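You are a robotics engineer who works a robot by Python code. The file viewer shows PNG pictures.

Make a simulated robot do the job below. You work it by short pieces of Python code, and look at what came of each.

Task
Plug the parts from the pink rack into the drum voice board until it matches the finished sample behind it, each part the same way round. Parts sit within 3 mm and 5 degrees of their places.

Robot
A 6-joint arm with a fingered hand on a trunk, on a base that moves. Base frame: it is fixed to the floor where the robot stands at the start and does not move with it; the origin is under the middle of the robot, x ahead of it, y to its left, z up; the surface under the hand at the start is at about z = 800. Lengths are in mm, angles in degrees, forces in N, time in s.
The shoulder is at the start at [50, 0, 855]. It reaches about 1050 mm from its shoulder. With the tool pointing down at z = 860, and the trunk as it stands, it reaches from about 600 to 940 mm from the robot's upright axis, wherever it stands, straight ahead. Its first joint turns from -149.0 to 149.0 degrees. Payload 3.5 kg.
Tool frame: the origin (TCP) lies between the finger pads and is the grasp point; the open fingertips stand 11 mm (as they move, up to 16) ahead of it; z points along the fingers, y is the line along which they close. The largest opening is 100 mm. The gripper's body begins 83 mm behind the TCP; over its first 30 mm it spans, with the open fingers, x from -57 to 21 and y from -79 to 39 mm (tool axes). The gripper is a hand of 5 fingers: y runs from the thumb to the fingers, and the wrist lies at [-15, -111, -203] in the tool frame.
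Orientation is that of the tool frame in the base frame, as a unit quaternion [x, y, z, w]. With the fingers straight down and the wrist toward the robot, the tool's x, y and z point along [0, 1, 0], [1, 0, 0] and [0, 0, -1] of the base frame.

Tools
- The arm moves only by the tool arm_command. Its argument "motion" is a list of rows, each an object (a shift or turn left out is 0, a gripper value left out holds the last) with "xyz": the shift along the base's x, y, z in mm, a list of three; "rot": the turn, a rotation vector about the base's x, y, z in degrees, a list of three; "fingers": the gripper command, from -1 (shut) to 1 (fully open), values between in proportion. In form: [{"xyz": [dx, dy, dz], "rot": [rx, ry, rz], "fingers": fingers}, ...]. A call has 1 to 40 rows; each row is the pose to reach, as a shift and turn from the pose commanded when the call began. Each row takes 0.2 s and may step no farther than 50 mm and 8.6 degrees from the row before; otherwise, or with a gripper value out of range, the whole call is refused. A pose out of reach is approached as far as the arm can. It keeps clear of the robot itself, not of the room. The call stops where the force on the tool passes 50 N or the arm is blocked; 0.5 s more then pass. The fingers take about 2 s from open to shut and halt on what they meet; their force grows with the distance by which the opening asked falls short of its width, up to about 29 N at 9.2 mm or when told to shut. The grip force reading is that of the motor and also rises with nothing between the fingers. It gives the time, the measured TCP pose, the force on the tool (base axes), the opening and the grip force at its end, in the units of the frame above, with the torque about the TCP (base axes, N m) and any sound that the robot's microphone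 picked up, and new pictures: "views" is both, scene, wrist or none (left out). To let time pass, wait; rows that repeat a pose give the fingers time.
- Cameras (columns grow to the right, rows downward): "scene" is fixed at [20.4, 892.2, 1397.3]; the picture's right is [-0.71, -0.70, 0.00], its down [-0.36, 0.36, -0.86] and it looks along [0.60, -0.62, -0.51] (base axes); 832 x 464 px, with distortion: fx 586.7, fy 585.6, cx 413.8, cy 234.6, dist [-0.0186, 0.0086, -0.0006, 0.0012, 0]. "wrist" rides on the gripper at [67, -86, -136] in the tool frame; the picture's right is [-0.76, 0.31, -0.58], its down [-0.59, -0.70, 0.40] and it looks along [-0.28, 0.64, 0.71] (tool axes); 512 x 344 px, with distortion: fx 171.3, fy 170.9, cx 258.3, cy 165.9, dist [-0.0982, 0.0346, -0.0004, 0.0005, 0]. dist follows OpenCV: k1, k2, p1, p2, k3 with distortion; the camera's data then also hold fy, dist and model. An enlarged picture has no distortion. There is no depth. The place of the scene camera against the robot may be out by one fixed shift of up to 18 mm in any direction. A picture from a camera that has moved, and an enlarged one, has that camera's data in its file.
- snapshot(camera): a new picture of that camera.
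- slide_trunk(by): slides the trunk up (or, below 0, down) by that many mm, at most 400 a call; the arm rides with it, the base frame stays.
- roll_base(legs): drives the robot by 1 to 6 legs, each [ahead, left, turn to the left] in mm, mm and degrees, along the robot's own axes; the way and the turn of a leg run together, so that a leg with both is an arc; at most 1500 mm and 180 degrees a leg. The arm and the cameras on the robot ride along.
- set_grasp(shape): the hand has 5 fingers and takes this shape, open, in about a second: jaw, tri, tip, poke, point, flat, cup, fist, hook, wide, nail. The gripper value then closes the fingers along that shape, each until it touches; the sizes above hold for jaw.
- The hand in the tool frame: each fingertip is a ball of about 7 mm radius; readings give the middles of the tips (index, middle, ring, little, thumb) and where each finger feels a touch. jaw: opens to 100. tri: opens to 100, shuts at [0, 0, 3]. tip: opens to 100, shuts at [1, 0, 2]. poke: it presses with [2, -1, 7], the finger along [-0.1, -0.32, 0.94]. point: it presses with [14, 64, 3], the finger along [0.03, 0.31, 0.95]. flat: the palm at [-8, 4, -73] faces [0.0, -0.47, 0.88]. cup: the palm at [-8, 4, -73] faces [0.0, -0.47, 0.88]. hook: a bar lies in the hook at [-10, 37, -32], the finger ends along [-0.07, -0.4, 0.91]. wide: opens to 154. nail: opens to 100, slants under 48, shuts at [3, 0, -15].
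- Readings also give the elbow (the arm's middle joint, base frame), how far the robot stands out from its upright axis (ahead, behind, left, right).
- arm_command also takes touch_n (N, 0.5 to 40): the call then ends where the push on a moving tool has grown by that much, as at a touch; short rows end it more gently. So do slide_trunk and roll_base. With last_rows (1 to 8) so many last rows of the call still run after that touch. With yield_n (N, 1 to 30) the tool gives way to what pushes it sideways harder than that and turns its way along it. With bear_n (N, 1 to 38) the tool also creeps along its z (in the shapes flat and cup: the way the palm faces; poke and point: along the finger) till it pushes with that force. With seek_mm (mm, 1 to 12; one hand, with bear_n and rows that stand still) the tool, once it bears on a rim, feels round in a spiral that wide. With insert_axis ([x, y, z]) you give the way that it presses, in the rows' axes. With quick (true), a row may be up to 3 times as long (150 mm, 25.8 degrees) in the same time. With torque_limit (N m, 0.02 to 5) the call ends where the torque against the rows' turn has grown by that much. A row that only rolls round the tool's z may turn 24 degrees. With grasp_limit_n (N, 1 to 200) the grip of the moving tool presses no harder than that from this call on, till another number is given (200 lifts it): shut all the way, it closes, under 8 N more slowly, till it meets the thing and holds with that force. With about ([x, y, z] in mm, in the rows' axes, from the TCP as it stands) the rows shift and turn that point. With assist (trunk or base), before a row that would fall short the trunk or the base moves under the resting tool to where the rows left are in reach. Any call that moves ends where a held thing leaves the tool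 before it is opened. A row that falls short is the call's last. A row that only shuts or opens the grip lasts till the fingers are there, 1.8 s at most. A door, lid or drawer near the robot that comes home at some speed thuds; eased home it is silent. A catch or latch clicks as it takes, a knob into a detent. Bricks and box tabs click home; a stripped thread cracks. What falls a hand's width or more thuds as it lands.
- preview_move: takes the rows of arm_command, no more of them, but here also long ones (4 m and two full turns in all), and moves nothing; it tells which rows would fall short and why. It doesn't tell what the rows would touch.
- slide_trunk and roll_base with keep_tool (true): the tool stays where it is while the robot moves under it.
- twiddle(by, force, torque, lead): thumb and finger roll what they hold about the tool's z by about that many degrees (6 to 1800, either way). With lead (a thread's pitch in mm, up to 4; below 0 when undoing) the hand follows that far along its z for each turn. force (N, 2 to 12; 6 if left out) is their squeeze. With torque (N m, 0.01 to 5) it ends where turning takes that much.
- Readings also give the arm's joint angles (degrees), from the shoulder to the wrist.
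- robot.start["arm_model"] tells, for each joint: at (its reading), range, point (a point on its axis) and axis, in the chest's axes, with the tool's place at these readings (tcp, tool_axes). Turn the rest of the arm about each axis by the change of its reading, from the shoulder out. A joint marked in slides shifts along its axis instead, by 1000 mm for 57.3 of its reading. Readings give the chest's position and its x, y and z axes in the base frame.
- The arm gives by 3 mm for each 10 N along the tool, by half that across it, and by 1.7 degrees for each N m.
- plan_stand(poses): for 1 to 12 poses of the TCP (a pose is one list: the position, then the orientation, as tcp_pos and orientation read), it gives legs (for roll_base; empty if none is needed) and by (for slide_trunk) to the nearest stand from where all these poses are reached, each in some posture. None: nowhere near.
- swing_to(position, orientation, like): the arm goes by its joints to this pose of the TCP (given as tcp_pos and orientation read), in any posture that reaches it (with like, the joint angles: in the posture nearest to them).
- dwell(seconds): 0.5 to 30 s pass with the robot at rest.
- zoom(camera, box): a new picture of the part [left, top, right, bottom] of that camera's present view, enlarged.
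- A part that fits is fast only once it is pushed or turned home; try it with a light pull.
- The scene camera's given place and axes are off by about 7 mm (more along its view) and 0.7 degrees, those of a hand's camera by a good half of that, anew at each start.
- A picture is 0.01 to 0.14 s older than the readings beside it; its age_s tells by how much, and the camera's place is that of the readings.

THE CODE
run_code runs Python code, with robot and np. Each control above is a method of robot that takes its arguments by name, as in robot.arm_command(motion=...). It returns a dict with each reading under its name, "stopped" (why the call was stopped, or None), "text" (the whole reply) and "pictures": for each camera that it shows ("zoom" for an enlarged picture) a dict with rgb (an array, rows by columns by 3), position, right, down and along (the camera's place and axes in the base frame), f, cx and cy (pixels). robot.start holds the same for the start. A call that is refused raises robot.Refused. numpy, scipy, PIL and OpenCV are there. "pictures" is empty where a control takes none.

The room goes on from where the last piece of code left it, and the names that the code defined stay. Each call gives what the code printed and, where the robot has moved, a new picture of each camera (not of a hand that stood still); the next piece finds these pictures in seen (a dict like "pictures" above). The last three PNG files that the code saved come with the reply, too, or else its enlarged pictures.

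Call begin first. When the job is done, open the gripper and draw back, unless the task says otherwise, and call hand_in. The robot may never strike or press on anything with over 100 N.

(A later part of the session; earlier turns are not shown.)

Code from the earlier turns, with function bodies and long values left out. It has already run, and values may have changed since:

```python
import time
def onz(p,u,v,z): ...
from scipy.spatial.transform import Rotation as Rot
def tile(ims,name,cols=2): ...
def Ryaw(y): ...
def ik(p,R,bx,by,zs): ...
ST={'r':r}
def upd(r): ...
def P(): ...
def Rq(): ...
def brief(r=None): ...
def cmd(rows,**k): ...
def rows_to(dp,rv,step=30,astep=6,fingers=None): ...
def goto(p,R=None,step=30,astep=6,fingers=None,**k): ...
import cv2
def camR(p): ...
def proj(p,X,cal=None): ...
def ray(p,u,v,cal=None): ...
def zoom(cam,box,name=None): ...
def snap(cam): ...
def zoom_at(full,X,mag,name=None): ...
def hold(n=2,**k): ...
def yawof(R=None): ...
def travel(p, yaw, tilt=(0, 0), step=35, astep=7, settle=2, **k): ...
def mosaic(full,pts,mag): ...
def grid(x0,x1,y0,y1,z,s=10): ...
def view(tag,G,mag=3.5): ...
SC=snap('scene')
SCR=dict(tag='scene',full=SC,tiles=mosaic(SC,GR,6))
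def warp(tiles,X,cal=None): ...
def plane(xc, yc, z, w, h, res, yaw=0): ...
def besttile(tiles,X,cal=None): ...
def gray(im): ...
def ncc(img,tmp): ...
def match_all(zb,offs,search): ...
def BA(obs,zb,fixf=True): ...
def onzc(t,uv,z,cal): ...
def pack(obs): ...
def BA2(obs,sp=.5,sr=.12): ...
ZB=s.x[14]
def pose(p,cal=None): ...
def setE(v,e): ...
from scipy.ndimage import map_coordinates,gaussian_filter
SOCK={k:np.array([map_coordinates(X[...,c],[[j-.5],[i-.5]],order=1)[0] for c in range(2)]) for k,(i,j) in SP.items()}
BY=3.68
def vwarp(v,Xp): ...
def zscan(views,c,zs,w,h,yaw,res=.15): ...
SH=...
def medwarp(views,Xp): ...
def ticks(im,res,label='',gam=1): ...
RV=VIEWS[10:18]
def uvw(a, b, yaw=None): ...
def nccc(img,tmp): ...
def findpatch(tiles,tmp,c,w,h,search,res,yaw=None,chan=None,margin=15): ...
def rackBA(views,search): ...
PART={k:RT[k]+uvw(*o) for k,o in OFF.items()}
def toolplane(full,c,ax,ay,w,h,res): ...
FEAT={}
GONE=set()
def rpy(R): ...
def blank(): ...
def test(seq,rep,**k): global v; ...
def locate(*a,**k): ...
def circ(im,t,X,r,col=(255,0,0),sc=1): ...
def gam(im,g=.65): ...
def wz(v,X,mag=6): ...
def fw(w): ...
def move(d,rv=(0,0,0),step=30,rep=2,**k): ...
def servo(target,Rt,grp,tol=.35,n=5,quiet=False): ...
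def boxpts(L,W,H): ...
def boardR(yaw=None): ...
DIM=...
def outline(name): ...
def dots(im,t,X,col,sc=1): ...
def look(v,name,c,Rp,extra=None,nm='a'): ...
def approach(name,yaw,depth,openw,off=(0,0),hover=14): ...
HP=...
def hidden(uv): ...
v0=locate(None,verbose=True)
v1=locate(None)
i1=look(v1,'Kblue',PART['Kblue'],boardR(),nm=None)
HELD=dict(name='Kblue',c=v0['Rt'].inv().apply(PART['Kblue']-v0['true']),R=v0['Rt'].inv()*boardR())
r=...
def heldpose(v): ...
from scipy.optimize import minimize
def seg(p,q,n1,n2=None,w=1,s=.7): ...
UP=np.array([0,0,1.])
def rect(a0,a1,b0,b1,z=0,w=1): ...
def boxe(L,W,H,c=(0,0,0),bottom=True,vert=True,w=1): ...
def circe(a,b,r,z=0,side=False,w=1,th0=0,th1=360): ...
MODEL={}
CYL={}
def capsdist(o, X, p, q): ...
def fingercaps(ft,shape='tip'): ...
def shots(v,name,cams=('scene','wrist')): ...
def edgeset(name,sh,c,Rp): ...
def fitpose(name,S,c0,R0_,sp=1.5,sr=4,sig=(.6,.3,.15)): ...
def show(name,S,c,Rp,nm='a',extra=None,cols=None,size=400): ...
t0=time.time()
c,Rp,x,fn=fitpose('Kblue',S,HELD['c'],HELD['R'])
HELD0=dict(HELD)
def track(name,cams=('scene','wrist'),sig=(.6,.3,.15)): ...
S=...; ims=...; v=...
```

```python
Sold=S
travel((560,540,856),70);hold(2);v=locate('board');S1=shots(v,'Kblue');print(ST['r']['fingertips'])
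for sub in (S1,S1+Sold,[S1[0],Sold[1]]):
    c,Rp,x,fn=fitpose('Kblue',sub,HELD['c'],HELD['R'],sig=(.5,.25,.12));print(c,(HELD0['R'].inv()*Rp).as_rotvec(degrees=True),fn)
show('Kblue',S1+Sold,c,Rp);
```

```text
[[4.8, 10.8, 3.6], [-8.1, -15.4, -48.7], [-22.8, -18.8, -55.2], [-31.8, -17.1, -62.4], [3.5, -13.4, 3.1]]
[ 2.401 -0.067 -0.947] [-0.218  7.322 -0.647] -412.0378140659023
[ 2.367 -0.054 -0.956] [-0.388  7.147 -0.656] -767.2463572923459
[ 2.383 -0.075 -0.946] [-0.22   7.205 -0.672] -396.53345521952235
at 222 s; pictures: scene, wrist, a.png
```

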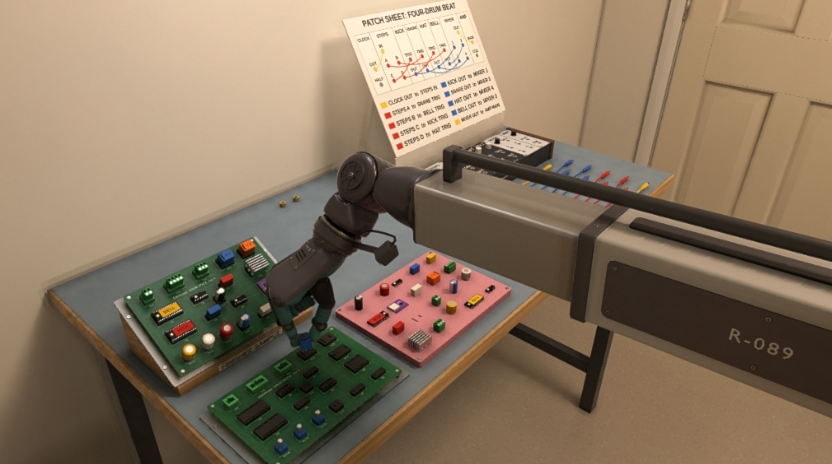

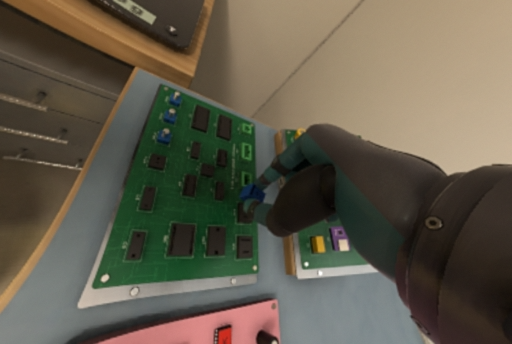

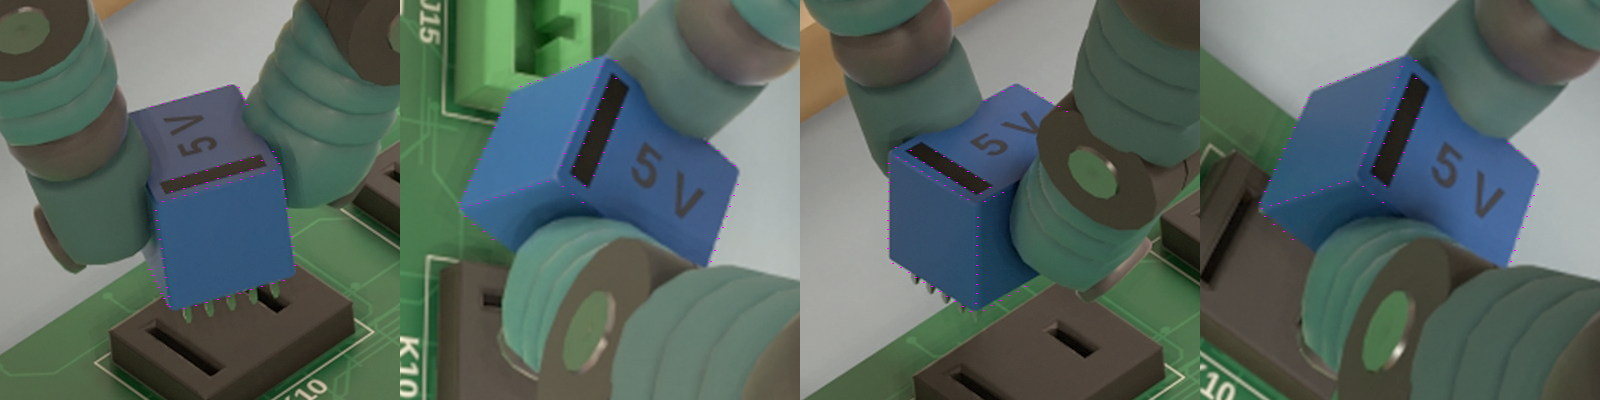

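```python
HELD['c']=c;HELD['R']=Rp
SH.update({k:5. for k in ['C6','C7','C8','C9','C16','C17','K10','K11','H12']});SH.update({k:4.5 for k in ['U1','U2','U3','U4','M5']})
def seat(name,sock): return np.r_[SOCK[sock],ZB+SH[sock]+DIM[name][2]]
def toolfor(top,Rpart):
    Rt=Rpart*HELD['R'].inv();return top-Rt.apply(HELD['c']),Rt
def gotoR(p,R,step=30):
    rows=rows_to(np.array(p)-P(),(R*Rq().inv()).as_rotvec(degrees=True),step,7);return cmd(rows+[rows[-1]]*2)
def report(name,sock,v,Rpart):
    c,Rp=heldpose(v);bot=c+Rp.apply([0,0,-DIM[name][2]-3]);s=seat(name,sock);B=boardR().inv()
    print('top off',B.apply(c-s).round(2),'pins off',B.apply(bot-s)[:2].round(2),'rot',(B*Rp*Rpart.inv()*boardR()).as_rotvec(degrees=True).round(1),'F',ST['r']['wrist_force'],'w',ST['r']['gripper_width'],ST['r']['stopped'])
RPART=boardR();p,R=toolfor(seat('Kblue','K10')+[0,0,8],RPART)
gotoR(p+[0,0,10],R);gotoR(p,R);v=servo(p,R,'board',tol=.3)
v,S=track('Kblue',sig=(.3,.15));report('Kblue','K10',v,RPART);ims=show('Kblue',S,HELD['c'],HELD['R'],None)
r=move([0,0,-9],step=1,rep=0,touch_n=4);print(r['text'][:300])
v,S=track('Kblue',sig=(.5,.2));report('Kblue','K10',v,RPART);tile(ims+show('Kblue',S,HELD['c'],HELD['R'],None),'a',4)
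```

```text
servo 5 err [-0.29 -0.61  0.7 ] [ 0.18 -0.13  0.21] n 18 0.014
c [ 2.31 -0.04 -0.73] r [-0.1  7.   0.2] -390 w 9.9 15.2 [4.8, 10.8, 3.6] [3.5, -13.4, 3.1]
top off [-0.49  0.38  7.08] pins off [-0.36  0.36] rot [-0.1 -0.4  0.7] F [0.0, -0.3, 0.1] w 9.9 None
time_s: 232.8
tcp_pos: [567.9, 527.2, 830.5]
orientation: [0.68, 0.73, -0.045, 0.049]
wrist_force: [-1.1, 0.2, 2.4]
moment: [-0.01, 0.02, 0.0]
gripper_width: 9.9
gripper_force: 14.9
shape: tip
fingertips: [[4.8, 10.8, 3.6], [-8.1, -15.4, -48.7], [-22.8, -18.8, -55.2], [-31.8, -17.1, -62.4], [3.5, -1
c [ 2.07  0.13 -0.62] r [-0.2  7.6  0.5] -406 w 9.9 14.9 [4.8, 10.8, 3.6] [3.5, -13.4, 3.1]
top off [ 0.44  0.35 -0.82] pins off [0.38 0.29] rot [-0.2  0.2  0.9] F [-1.1, 0.2, 2.4] w 9.9 None
at 233 s; pictures: scene, wrist, a.png
```

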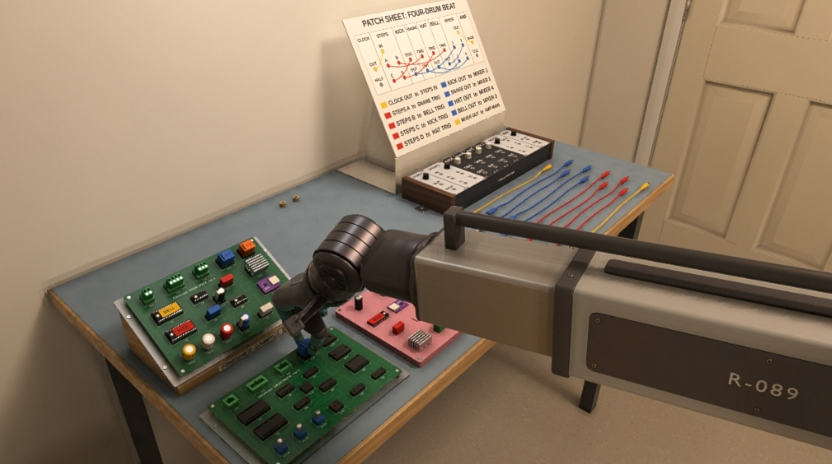

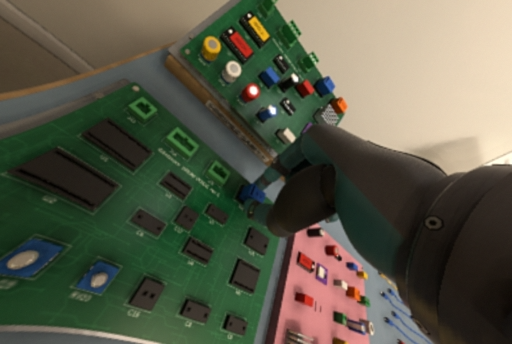

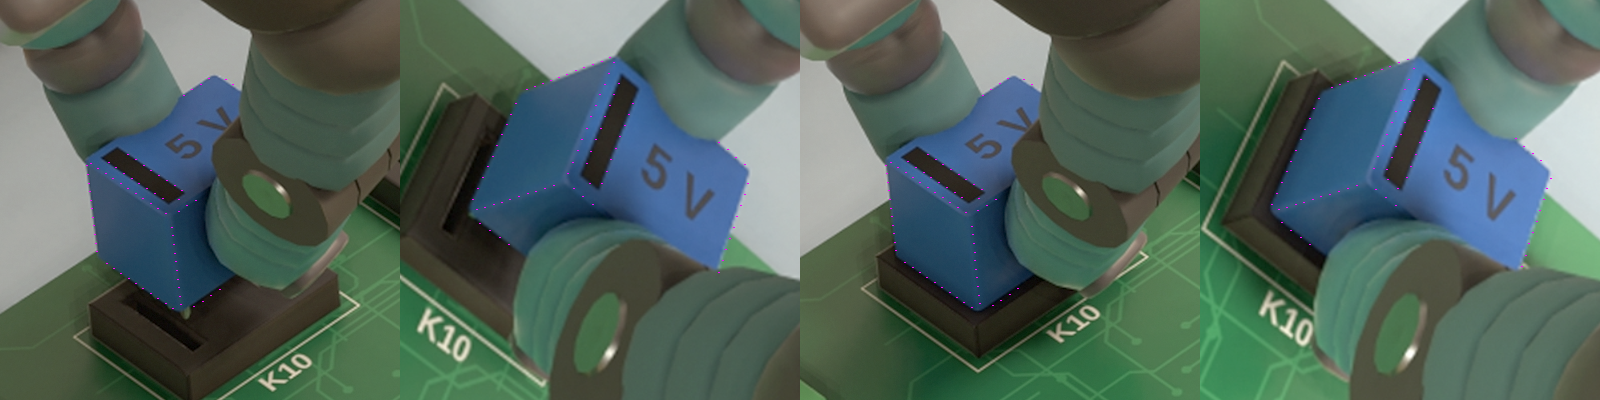

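```python
def snd(r): return [l for l in r['text'].split('\n') if any(w in l.lower() for w in('sound','click','heard','touch','thud','stopped','note'))]
z0=v['true'][2]
for i in range(4):
    r=move([0,0,-1.2],step=1,rep=2);v=locate('board',nmax=2);print(round(v['true'][2]-z0,2),r['wrist_force'],r.get('mean force'),snd(r))
    if r['wrist_force'][2]>11: break
v,S=track('Kblue',sig=(.5,.2));report('Kblue','K10',v,RPART);ims=show('Kblue',S,HELD['c'],HELD['R'],None)
for i in range(6):
    r=move([0,0,1.2],step=1,rep=2);v=locate('board',nmax=2);print(round(v['true'][2]-z0,2),r['wrist_force'],r.get('mean force'),snd(r))
    if r['wrist_force'][2]<-1.8 or v['true'][2]-z0>1: break
v,S=track('Kblue',sig=(.5,.2));report('Kblue','K10',v,RPART);tile(ims+show('Kblue',S,HELD['c'],HELD['R'],None),'a',4)
```

```text
-0.27 [1.1, 0.5, 4.7] [1.41, 0.12, 4.09] ['touch: [[3.7, 7.2, 3.0], -, -, -, [2.9, -8.2, 3.4]]', 'heard: snap']
-0.5 [1.7, 0.9, 6.0] [1.4, 1.17, 6.44] ['touch: [[4.5, 6.7, 2.9], -, -, -, [2.9, -7.1, 2.2]]']
-0.72 [0.5, 2.9, 8.4] [0.7, 2.23, 8.34] ['touch: [[3.8, 6.8, 2.8], -, -, -, [3.0, -7.5, 2.0]]']
-1.01 [-1.8, 1.8, 11.9] [-1.93, 1.13, 10.8] ['touch: [[4.6, 6.6, 2.9], -, -, -, [2.7, -8.4, 3.3]]']
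c [ 2.04  0.23 -1.54] r [-0.6  7.6 -0. ] -413 w 10.4 15.4 [4.8, 10.8, 3.6] [3.3, -13.3, 2.7]
top off [ 0.52  0.5  -0.86] pins off [0.41 0.37] rot [-0.4  0.3  0.5] F [-1.8, 1.8, 11.9] w 10.4 None
-0.88 [1.2, 1.3, 8.9] [0.78, 0.53, 9.11] ['touch: [[4.2, 6.9, 2.5], -, -, -, [2.0, -7.9, 2.3]]']
-0.46 [1.9, 0.6, 5.7] [1.29, 0.97, 4.79] ['touch: [[4.1, 7.5, 3.1], -, -, -, [2.9, -8.7, 2.9]]']
-0.21 [0.5, 0.5, 3.3] [0.32, -0.28, 2.84] ['touch: [[3.7, 6.4, 1.9], -, -, -, [2.1, -8.1, 2.9]]']
-0.15 [-1.5, 0.6, 2.2] [-0.87, 0.76, 2.87] ['touch: [[4.5, 6.8, 2.6], -, -, -, [3.2, -7.9, 2.5]]']
0.06 [-1.1, 0.9, 0.2] [-0.81, 0.31, 0.29] ['touch: [[3.7, 7.6, 3.0], -, -, -, [2.5, -8.6, 2.8]]']
0.44 [0.3, 0.2, -1.4] [0.8, 1.4, -2.7] ['touch: [[4.1, 7.6, 3.2], -, -, -, [2.4, -7.4, 2.7]]']
c [ 2.17  0.16 -0.22] r [0.1 7.7 0.1] -407 w 10.4 15.3 [4.8, 10.8, 3.6] [3.1, -13.4, 3.0]
top off [ 0.57  0.45 -0.78] pins off [0.46 0.49] rot [0.1 0.3 0.6] F [0.3, 0.2, -1.4] w 10.4 None
at 242 s; pictures: scene, wrist, a.png
```

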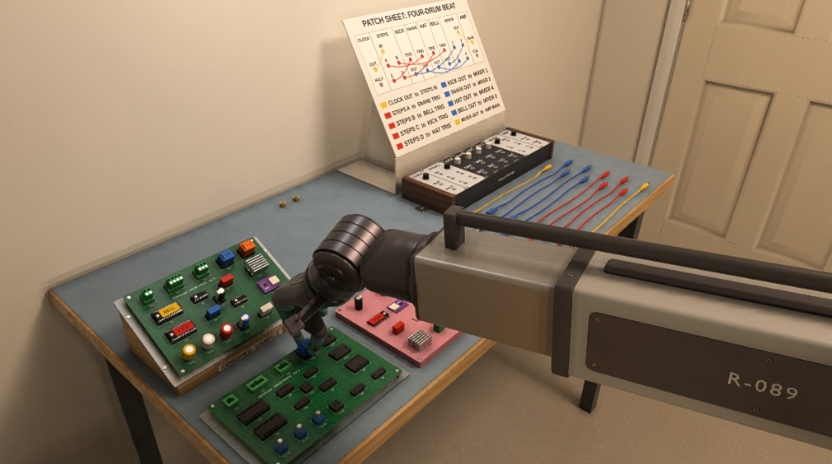

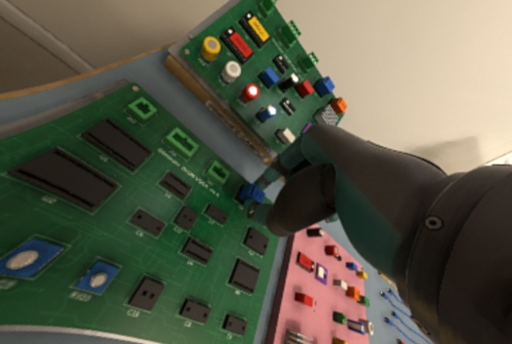

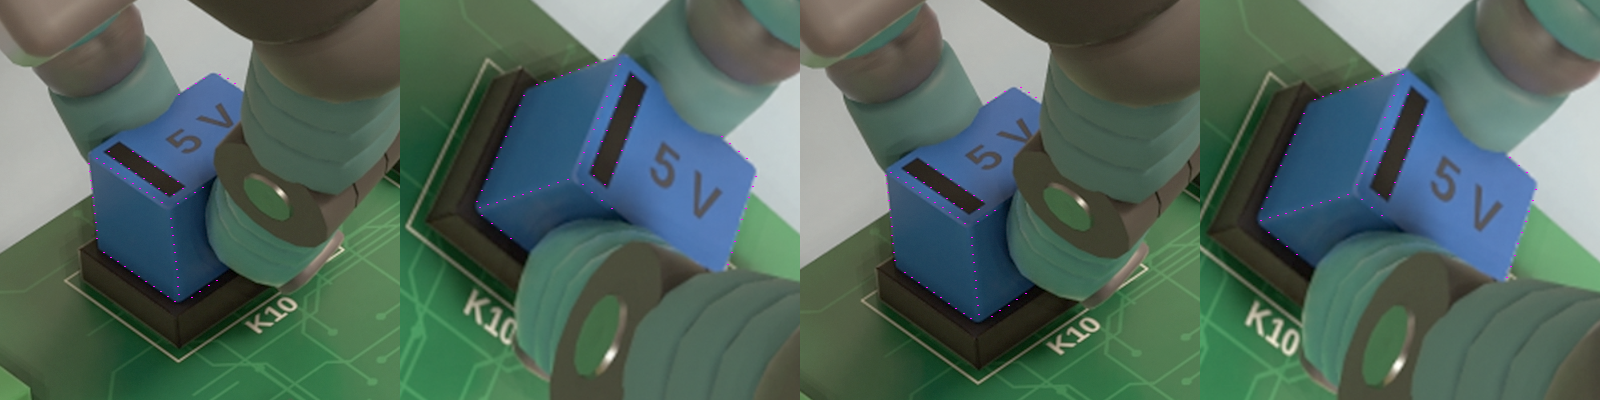

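```python
def release(w,up=35):
    cmd([{'fingers':fw(w)}]);hold(3);print('open',brief())
    r=move([0,0,10],step=3,rep=0,touch_n=6);
    if r['stopped']: print('STOP',r['stopped']);return
    move([0,0,up-10],rep=1)
move([0,0,-1.5]);release(23)
DONE={'Kblue':'K10'}
travel((520,400,875),BY);upd(robot.set_grasp(shape='tri'))
GX=np.array([0,-.3,0])
v=approach('BELL',BY,-2.7,24,hover=8)
print(ST['r']['fingertips'])
r=move([0,0,-12],step=1,rep=0,touch_n=2);print(brief(),snd(r))
v=locate(None);print(v['true']-ST['tg'],v['true'],rpy(v['Rt']))
look(v,'BELL',PART['BELL'],boardR());
```

```text
open t=244.8 p=[569.6, 526.9, 831.7] rpy=[-7.62, -0.06, 3.98] F=[0.9, 0.2, -0.3] w=22.2 gf=0.1 stop=None
servo 3 err [ 0.13 -0.02 -0.46] [ 0.1   0.   -0.17] n 8 0.041
[[8.7, 18.7, 3.9], [-8.7, 18.7, 3.4], [-23.8, -16.1, -41.3], [-33.0, -16.1, -49.0], [1.1, -20.3, 3.7]]
t=258.3 p=[480.9, 265.3, 824.3] rpy=[-0.08, 0.08, 3.89] F=[0.5, 1.1, 1.2] w=21.8 gf=0.1 stop=stopped in row 7: the force on the tool changed by as much as was asked; the commanded pose now lies on the row's line, as far along as the tool got ['touch: [-, -, -, -, [3.4, -22.1, 12.4]]', "stopped in row 7: the force on the tool changed by as much as was asked; the commanded pose now lies on the row's line, as far along as the tool got"]
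[0.596 0.076 2.809] [480.404 263.155 824.829] [-0.142 -0.017  3.825]
at 258 s; pictures: scene, wrist, a.png
```

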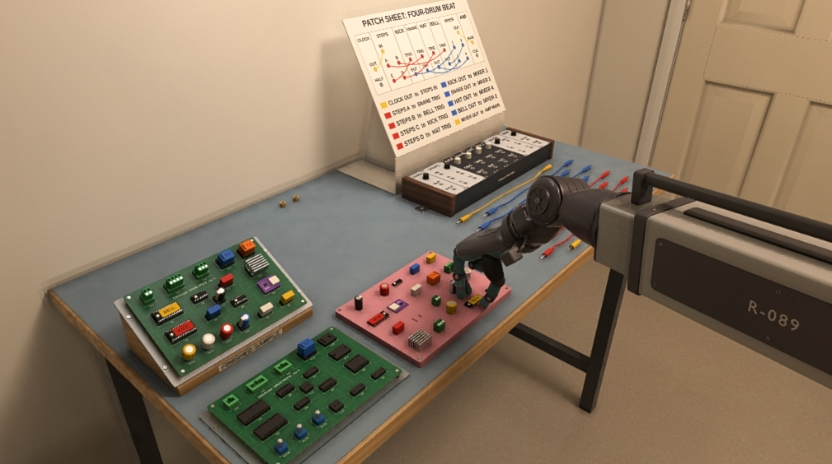

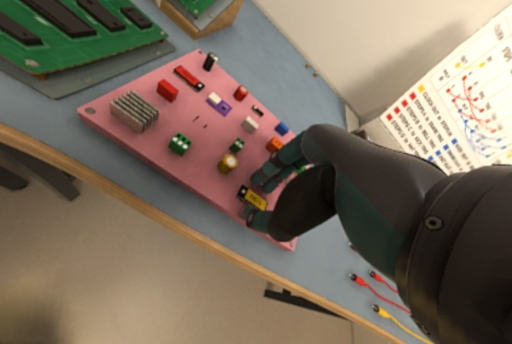

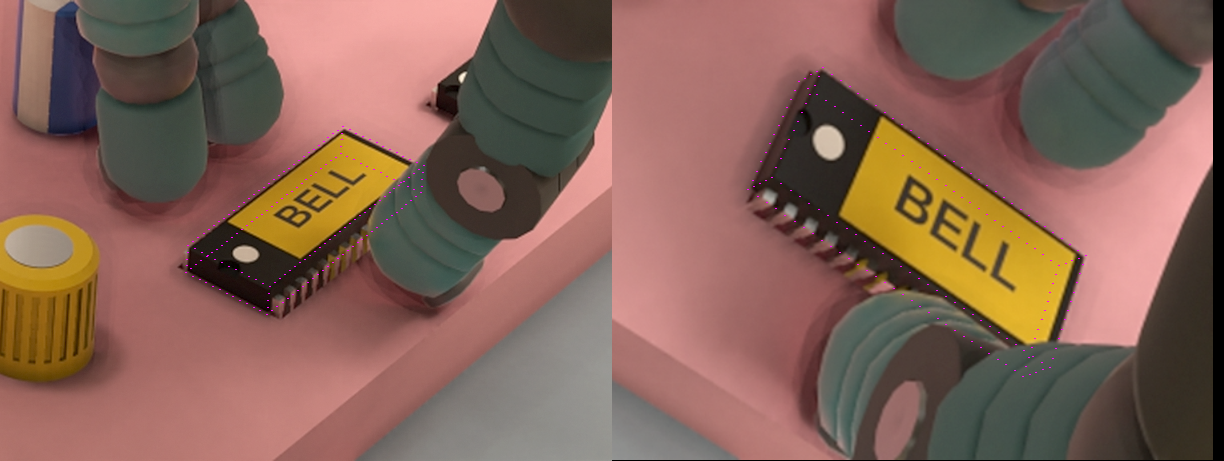

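```python
MODEL['BELL']=boxe(36,13.4,3.6,bottom=False,vert=False)+rect(-10.2,16.9,-6.1,6.1,w=1)+circe(-14.2,0,1.85,w=2)
MODEL['KICK']=boxe(36,13.4,3.6,bottom=False,vert=False)+rect(-16.9,10.2,-6.1,6.1,w=1)+circe(14.2,0,1.85,w=2)
move([0,0,4])
ax=-uvw(1,0)   # turning about this lowers the fingers
R=Rot.from_rotvec(ax*5,degrees=True)*Ryaw(BY)
tg=PART['BELL'].copy();tg[2]=818.8;tg=tg-R.apply([0,-.3,5])
move([0,0,0],ax*5);cmd([{'fingers':fw(21)}]);hold(2)
v=servo(tg+[0,0,4],R,None)
r=move([0,0,-7],step=.7,rep=0,touch_n=2.5);print(brief(),snd(r)[:1])
v0=locate(None);print(v0['true']-tg,rpy(v0['Rt']))
r=cmd([{'fingers':-1}]*2,grasp_limit_n=6);print(brief(),snd(r))
r=hold(6);print(brief(),snd(r),r['fingertips'])
v1=locate(None);print(v1['true']-tg,rpy(v1['Rt']))
i1=look(v1,'BELL',PART['BELL'],boardR(),nm=None)
HELD=dict(name='BELL',c=v1['Rt'].inv().apply(PART['BELL']-v1['true']),R=v1['Rt'].inv()*boardR());HELD0=dict(HELD)
GONE.add('BELL')
r=move([0,0,3.5],step=1,rep=4);print(brief(),snd(r),r['fingertips'])
v=locate(None);print(v['true']-tg)
tile(i1+look(v,'BELL',*heldpose(v),nm=None),'a');print(HELD['c'])
```

```text
servo 5 err [-0.58  0.12  0.88] [ 0.04 -0.02 -0.21] n 9 0.043
t=267.4 p=[480.0, 264.4, 826.4] rpy=[0.01, 5.03, 3.89] F=[-0.2, -0.4, 0.4] w=20.0 gf=0.0 stop=stopped in row 6: the force on the tool changed by as much as was asked; the commanded pose now lies on the row's line, as far along as the tool got ['touch: [-, [-13.0, 19.1, 11.7], -, -, -]']
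[ 0.185 -0.599  2.244] [-0.064  4.986  3.881]
t=268.9 p=[479.5, 264.7, 826.7] rpy=[0.01, 5.03, 3.89] F=[0.8, -0.5, 2.8] w=0.3 gf=5.7 stop=None ['touch: [-, [-8.0, 8.1, 9.0], -, -, [-3.3, -6.9, 8.6]]']
t=270.2 p=[480.4, 264.6, 825.9] rpy=[0.01, 5.03, 3.89] F=[-0.2, 0.3, 3.5] w=0.0 gf=6.2 stop=None ['touch: [-, [-6.6, 8.1, 9.8], -, -, [-3.0, -7.1, 9.4]]'] [[7.1, 2.6, 1.3], [-10.2, 8.3, 3.2], [-22.8, -19.3, -54.2], [-31.7, -18.0, -62.6], [0.1, -7.7, 3.1]]
[-0.268 -0.044  2.905] [-0.086  4.974  3.866]
t=271.9 p=[480.1, 264.5, 829.1] rpy=[0.09, 5.11, 3.9] F=[-0.5, 0.1, -0.3] w=0.0 gf=5.8 stop=None ['touch: [-, [-4.8, 9.0, 10.8], -, -, [-2.2, -5.4, 7.5]]'] [[7.1, 2.6, 1.3], [-8.9, 9.2, 3.8], [-22.8, -19.3, -54.2], [-31.7, -18.0, -62.6], [0.1, -7.7, 3.1]]
[-0.329 -0.388  5.388]
[ 0.044  0.434 10.342]
at 272 s; pictures: scene, wrist, a.png
```

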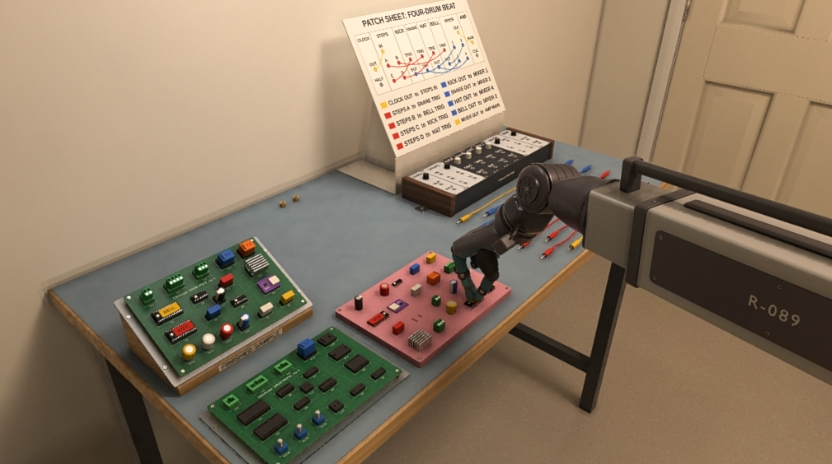

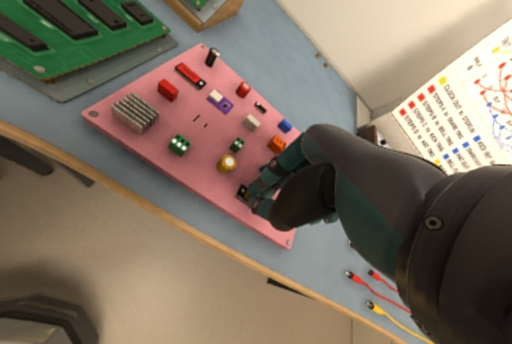

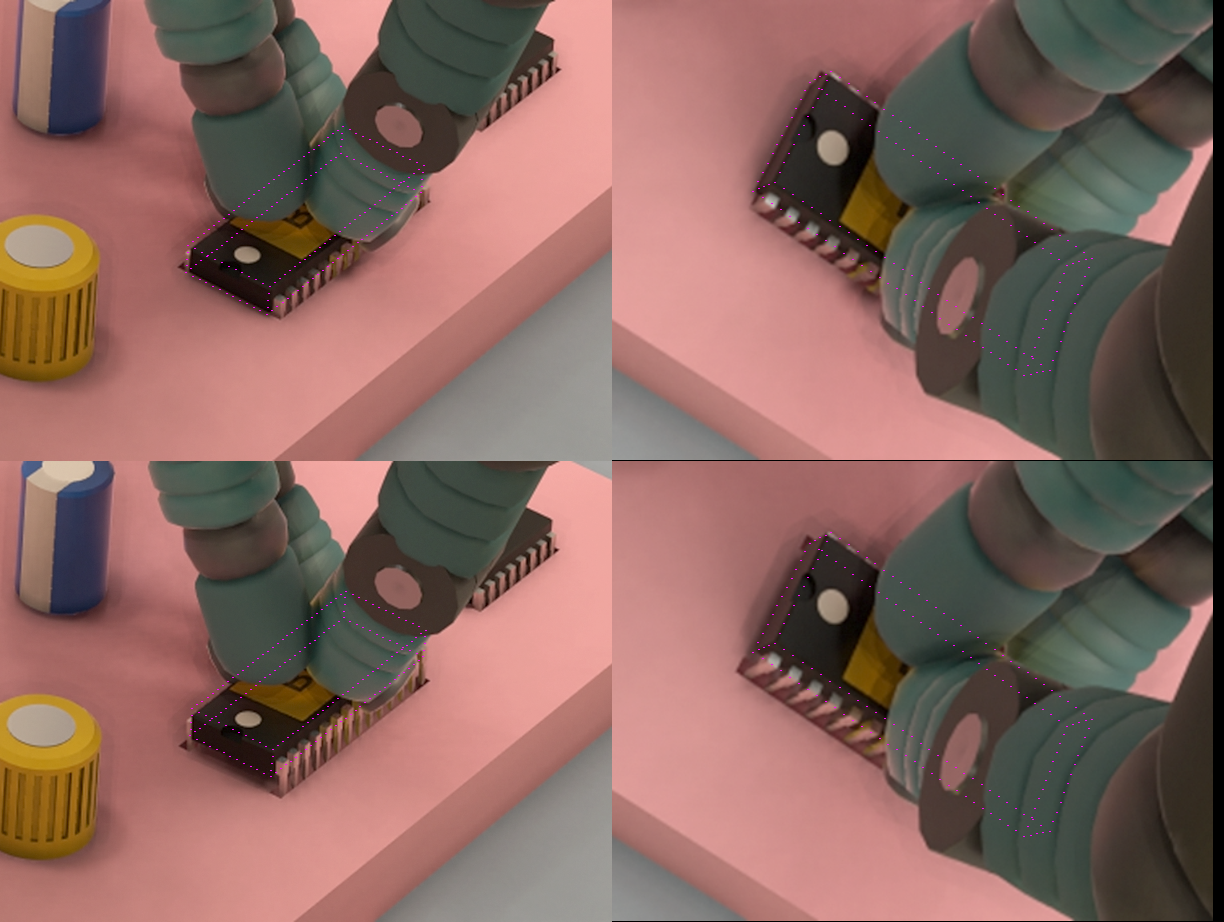

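```python
r=move([0,0,-4],step=.8,rep=0,touch_n=3);print(brief())
release(24,30);GONE.discard('BELL')
upd(robot.set_grasp(shape='nail'));cmd([{'fingers':fw(26)}]);hold(3);print(ST['r']['fingertips'])
R=Ryaw(BY);tg=PART['BELL'].copy();tg[2]=811.6;tg=tg-R.apply([2.5,-.3,-6.5])
gotoR(tg+[0,0,16],R);v=servo(tg+[0,0,7],R,None,n=3)
r=move([0,0,-10],step=.7,rep=0,touch_n=2.5);print(brief(),snd(r)[:1])
v0=locate(None);print(v0['true']-tg,rpy(v0['Rt']))
look(v0,'BELL',PART['BELL'],boardR());
```

```text
t=273.6 p=[481.3, 264.7, 826.5] rpy=[0.09, 5.11, 3.9] F=[-1.0, 1.9, 1.1] w=0.0 gf=5.7 stop=stopped in row 5: the force on the tool changed by as much as was asked; the commanded pose now lies on the row's line, as far along as the tool got
open t=275.6 p=[481.4, 264.3, 826.4] rpy=[0.01, 5.03, 3.89] F=[0.5, 0.9, 0.4] w=22.5 gf=0.0 stop=None
[[3.1, 20.1, -13.7], [-9.4, -12.2, -32.4], [-22.4, -16.8, -40.9], [-32.1, -16.1, -48.0], [2.2, -20.5, -14.7]]
Traceback (most recent call last):
  File "code30", line 6, in <module>
    gotoR(tg+[0,0,16],R);v=servo(tg+[0,0,7],R,None,n=3)
                           ~~~~~^^^^^^^^^^^^^^^^^^^^^^^
  File "code21", line 12, in servo
    if np.linalg.norm(e)>8: raise RuntimeError(f'far {e}')
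                            ^^^^^^^^^^^^^^^^^^^^^^^^^^^^^^
RuntimeError: far [-1.103  1.751 -9.211]
at 283 s; pictures: scene, wrist, 908_zoom.png, 909_zoom.png, 910_zoom.png
```

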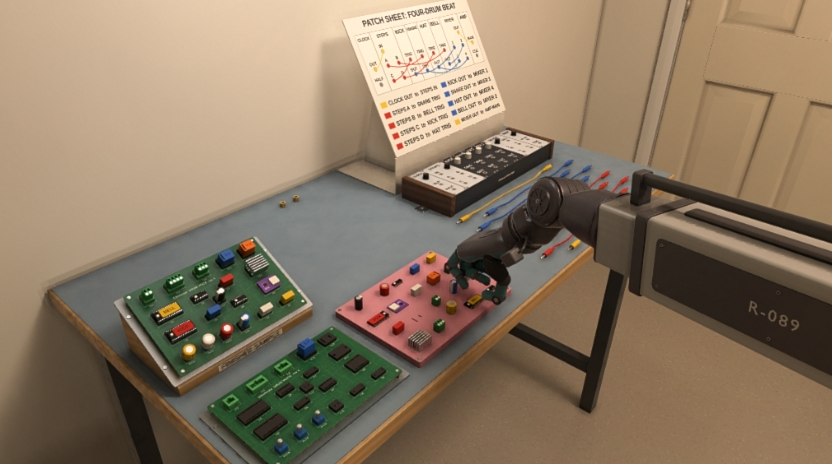

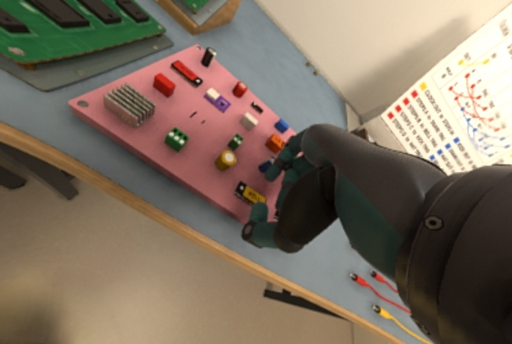

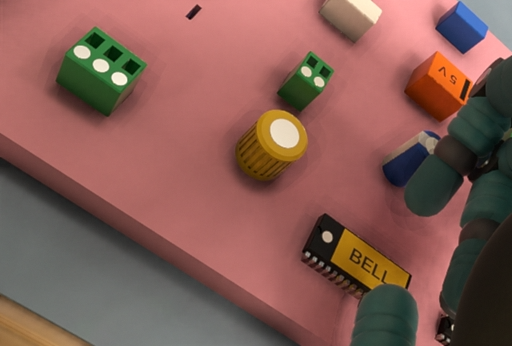

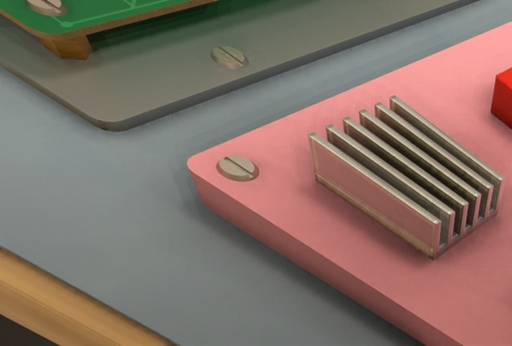

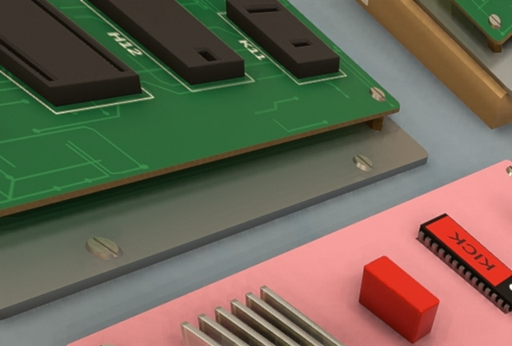

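```python
def servo(target,Rt,grp,tol=.4,n=4,quiet=False,ztol=1.):
    target=np.array(target,float)
    for i in range(n+1):
        v=locate(grp);e=target-v['true'];rv=(Rt*v['Rt'].inv()).as_rotvec(degrees=True)
        if v['n']<2 or v['rms']>.15: raise RuntimeError(f"bad fix {v['n']} {v['rms']}")
        if (np.hypot(*e[:2])<tol and abs(e[2])<ztol and np.linalg.norm(rv)<.5) or i==n: break
        if np.linalg.norm(e[:2])>6 or abs(e[2])>14: raise RuntimeError(f'far {e}')
        g=1 if np.linalg.norm(e[:2])>1.2 else .6;d=e*[g,g,1 if abs(e[2])>1 else .5];rv=rv if np.linalg.norm(rv)>.3 else rv*0
        row={'xyz':d.tolist(),'rot':rv.tolist()}
        pre=[{'xyz':(d+[0,0,2]).tolist(),'rot':rv.tolist()}]*2 if np.linalg.norm(d)<1.3 else []
        cmd(pre+[row]*3)
    if not quiet: print('servo',i,'err',e.round(2),rv.round(2),'n',v['n'],round(v['rms'],3))
    ST['v']=v;return v
move([0,0,40]);upd(robot.set_grasp(shape='tip'));cmd([{'fingers':fw(20)}]);hold(4);print(brief(),ST['r']['fingertips'])
R=Rot.from_rotvec(ax*7,degrees=True)*Ryaw(BY)
tg=PART['BELL'].copy();tg[2]=819.3;tg=tg-R.apply([.8,-.3,3])
gotoR(tg+[0,0,14],R);v=servo(tg+[0,0,7],R,None,n=3)
r=move([0,0,-10],step=.7,rep=0,touch_n=3);print(brief(),snd(r)[:1])
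r=move([0,0,-1.2]);print(brief(),snd(r)[:1],r['fingertips'])
v0=locate(None);print(v0['true']-tg,rpy(v0['Rt']))
look(v0,'BELL',PART['BELL'],boardR());
```

```text
t=287.8 p=[481.5, 261.8, 860.7] rpy=[0.08, 0.08, 3.89] F=[0.4, -0.1, 0.9] w=19.3 gf=0.1 stop=None [[0.5, 16.8, 4.7], [-9.0, -10.8, -31.5], [-23.2, -15.5, -40.6], [-33.2, -15.5, -49.6], [0.1, -17.8, 2.6]]
servo 3 err [-0.61 -0.34 -0.89] [-0.05 -0.09  0.11] n 9 0.035
t=293.9 p=[480.5, 264.2, 824.7] rpy=[0.06, 6.98, 3.58] F=[1.0, 0.0, 0.8] w=19.3 gf=0.1 stop=stopped in row 11: the force on the tool changed by as much as was asked; the commanded pose now lies on the row's line, as far along as the tool got ['touch: [[3.1, 21.8, 11.2], -, -, -, -]']
t=294.5 p=[480.2, 264.8, 825.1] rpy=[0.14, 6.89, 3.66] F=[-0.3, -1.1, 4.2] w=19.0 gf=0.1 stop=None ['touch: [[3.2, 21.9, 10.5], -, -, -, -]'] [[-0.7, 16.7, 3.2], [-9.0, -10.8, -31.5], [-23.2, -15.5, -40.6], [-33.2, -15.5, -49.6], [0.1, -17.8, 2.6]]
[ 0.839 -0.218  3.021] [0.045 6.881 3.553]
at 295 s; pictures: scene, wrist, a.png
```

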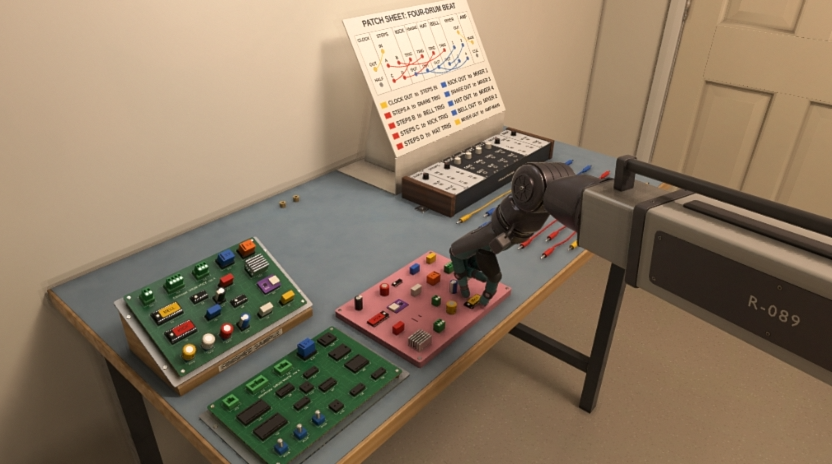

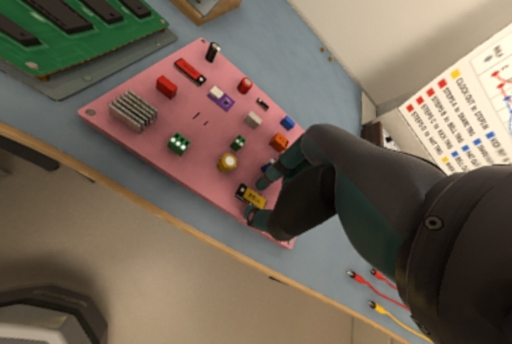

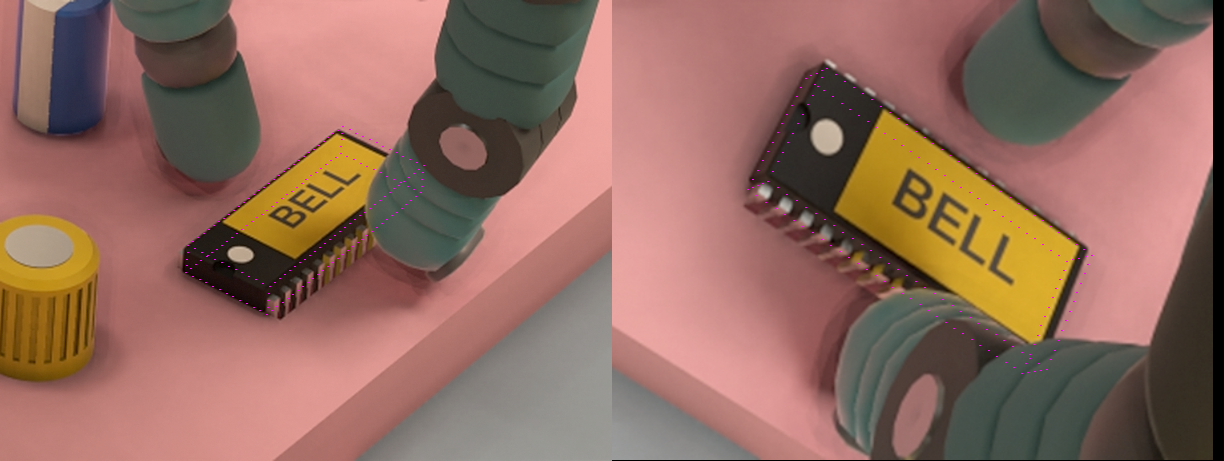

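```python
def tch(r=None): 
    r=r or ST['r'];return [l for l in r['text'].split('\n') if l.startswith(('touch','heard'))]
move([0,0,5]);move([0,0,0],-ax*4.7)
R=Rot.from_rotvec(ax*2.2,degrees=True)*Ryaw(BY)
tg=PART['BELL']+uvw(-.6,0);tg[2]=820.8;tg=tg-R.apply([.8,-.3,3])
v=servo(tg+[0,0,4],R,None,n=3)
r=move([0,0,-7],step=.7,rep=0,touch_n=3);print(brief(),tch())
r=move([0,0,-1.5]);print(brief(),tch(),r['fingertips'])
v0=locate(None);print(v0['true']-tg,rpy(v0['Rt']))
r=cmd([{'fingers':-1}]*2,grasp_limit_n=5);print(brief(),tch())
r=hold(6);print(brief(),tch(),r['fingertips'])
v1=locate(None);print(v1['true']-tg,rpy(v1['Rt']))
i1=look(v1,'BELL',PART['BELL'],boardR(),nm=None)
HELD=dict(name='BELL',c=v1['Rt'].inv().apply(PART['BELL']-v1['true']),R=v1['Rt'].inv()*boardR());HELD0=dict(HELD)
GONE.add('BELL')
r=move([0,0,4.5],step=1,rep=4);print(brief(),tch(),r['fingertips'])
v=locate(None);print(v['true']-tg)
tile(i1+look(v,'BELL',*heldpose(v),nm=None),'a');print(HELD['c'])
```

```text
servo 3 err [-0.16  0.3   0.74] [-0.11  0.13  0.06] n 9 0.05
t=301.4 p=[480.7, 264.2, 824.9] rpy=[0.23, 2.1, 3.81] F=[0.3, -0.1, 0.5] w=19.3 gf=0.1 stop=stopped in row 7: the force on the tool changed by as much as was asked; the commanded pose now lies on the row's line, as far along as the tool got []
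t=302.0 p=[479.2, 265.9, 822.2] rpy=[0.15, 2.02, 3.73] F=[0.3, 0.2, 4.4] w=19.9 gf=0.1 stop=None ['touch: [[3.0, 21.8, 10.9], -, -, -, [2.7, -19.9, 12.9]]'] [[-0.4, 17.2, 3.9], [-9.0, -10.8, -31.5], [-23.2, -15.5, -40.6], [-33.2, -15.5, -49.6], [0.3, -17.4, 3.5]]
[-0.554 -0.038 -0.246] [0.093 1.999 3.634]
t=302.9 p=[479.5, 264.8, 823.5] rpy=[0.23, 2.1, 3.73] F=[-2.1, -0.4, 5.6] w=11.3 gf=0.1 stop=None ['touch: [-, -, -, -, [3.1, -15.3, 13.4]]']
t=304.6 p=[479.7, 264.0, 826.2] rpy=[0.23, 2.1, 3.57] F=[-2.4, -1.2, 8.2] w=0.1 gf=5.2 stop=None ['touch: [-, -, -, -, [-0.1, -5.1, 9.0]]'] [[1.9, 5.5, 0.6], [-8.0, -14.3, -44.0], [-22.9, -19.2, -51.9], [-31.9, -17.2, -60.3], [1.5, -6.4, 3.3]]
[-0.613 -0.607  2.129] [0.085 2.083 3.592]
t=306.6 p=[479.8, 266.3, 827.5] rpy=[0.23, 2.1, 3.57] F=[-0.8, -0.4, 0.2] w=0.1 gf=4.7 stop=None [] [[2.2, 4.9, 0.6], [-8.1, -15.0, -46.3], [-23.1, -18.1, -53.0], [-32.0, -17.5, -61.3], [0.9, -5.8, 3.1]]
[-0.248  0.098  3.28 ]
[0.752 0.583 9.581]
at 307 s; pictures: scene, wrist, a.png
```

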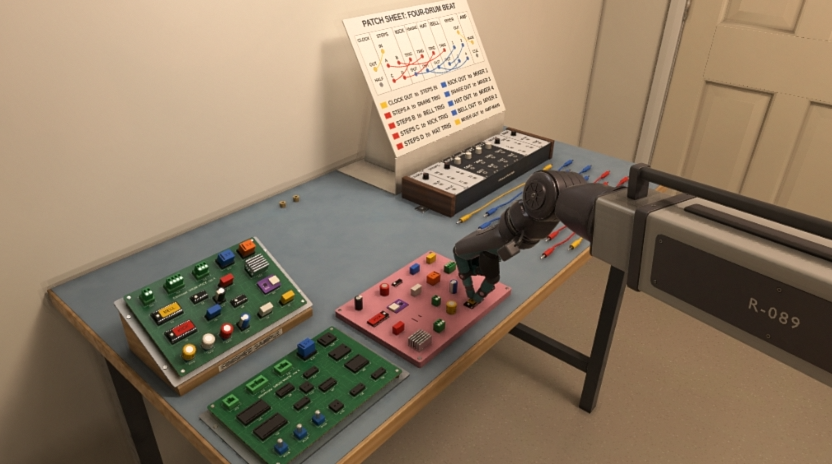

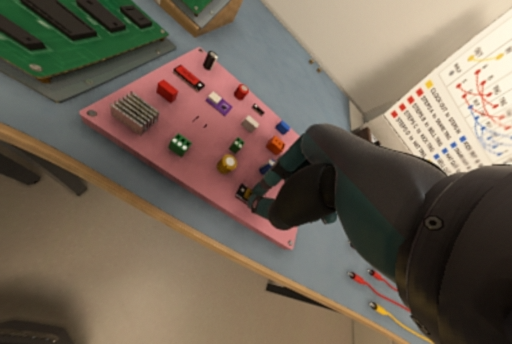

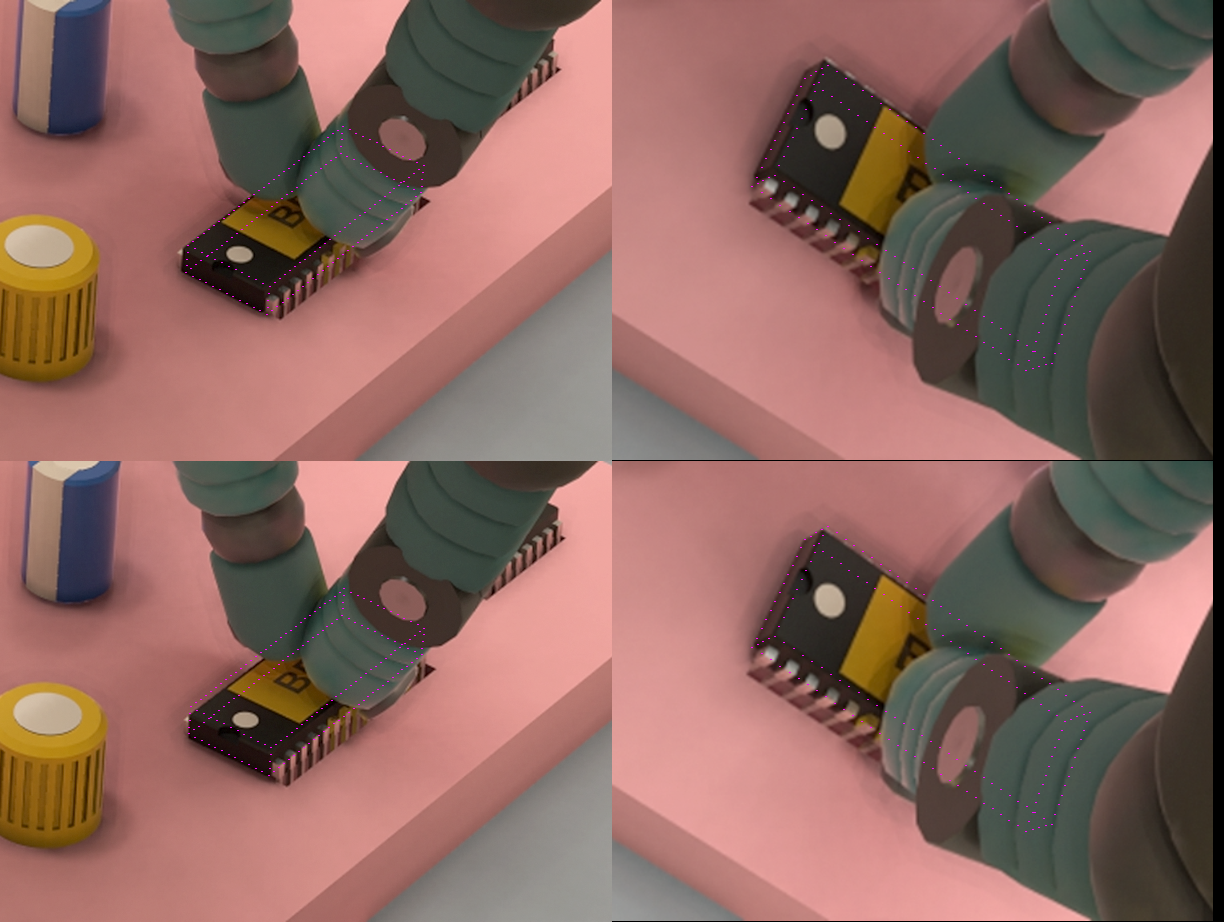

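```python
GONE.discard('BELL');r=move([0,0,35]);
upd(robot.set_grasp(shape='nail'));cmd([{'fingers':fw(17)}]);hold(3);print(ST['r']['fingertips'])
for k in ('DIPa','DIPb'): MODEL[k]=boxe(20,6.4,3.6,bottom=False,vert=False)+circe(-6.1,0,1.85,w=2)
R=Ryaw(BY);tg=PART['DIPb'].copy();tg[2]=811.6;tg=tg-R.apply([3,-.3,-6.5])
gotoR(tg+[0,0,45],R);gotoR(tg+[0,0,14],R);v=servo(tg+[0,0,8],R,None,n=3)
r=move([0,0,-11],step=.7,rep=0,touch_n=2.5);print(brief(),tch())
r=move([0,0,-1.3]);print(brief(),tch(),r['fingertips'])
v0=locate(None);print(v0['true']-tg,rpy(v0['Rt']),v0['n'])
look(v0,'DIPb',PART['DIPb'],boardR());
```

```text
[[3.1, 16.1, -15.3], [-8.7, -10.8, -32.1], [-22.7, -16.0, -40.5], [-32.7, -15.9, -48.8], [3.1, -15.8, -14.7]]
servo 3 err [ 0.66 -0.08 -0.6 ] [ 0.03  0.23 -0.12] n 12 0.032
t=319.3 p=[483.0, 216.7, 806.4] rpy=[-0.01, -0.32, 3.81] F=[-0.3, -0.5, 1.8] w=16.5 gf=0.0 stop=stopped in row 15: the force on the tool changed by as much as was asked; the commanded pose now lies on the row's line, as far along as the tool got ['touch: [[5.9, 15.3, -5.2], -, -, -, -]']
t=319.9 p=[483.9, 217.0, 805.3] rpy=[0.15, -0.33, 3.81] F=[0.5, 0.1, 3.4] w=16.2 gf=0.0 stop=None ['touch: [[6.3, 13.6, -6.3], -, -, -, -]'] [[3.2, 15.4, -14.6], [-8.7, -10.8, -32.1], [-22.7, -16.0, -40.5], [-32.7, -15.9, -48.8], [3.1, -15.8, -14.7]]
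[ 0.555 -0.056  0.892] [-0.052 -0.348  3.746] 11
at 320 s; pictures: scene, wrist, a.png
```

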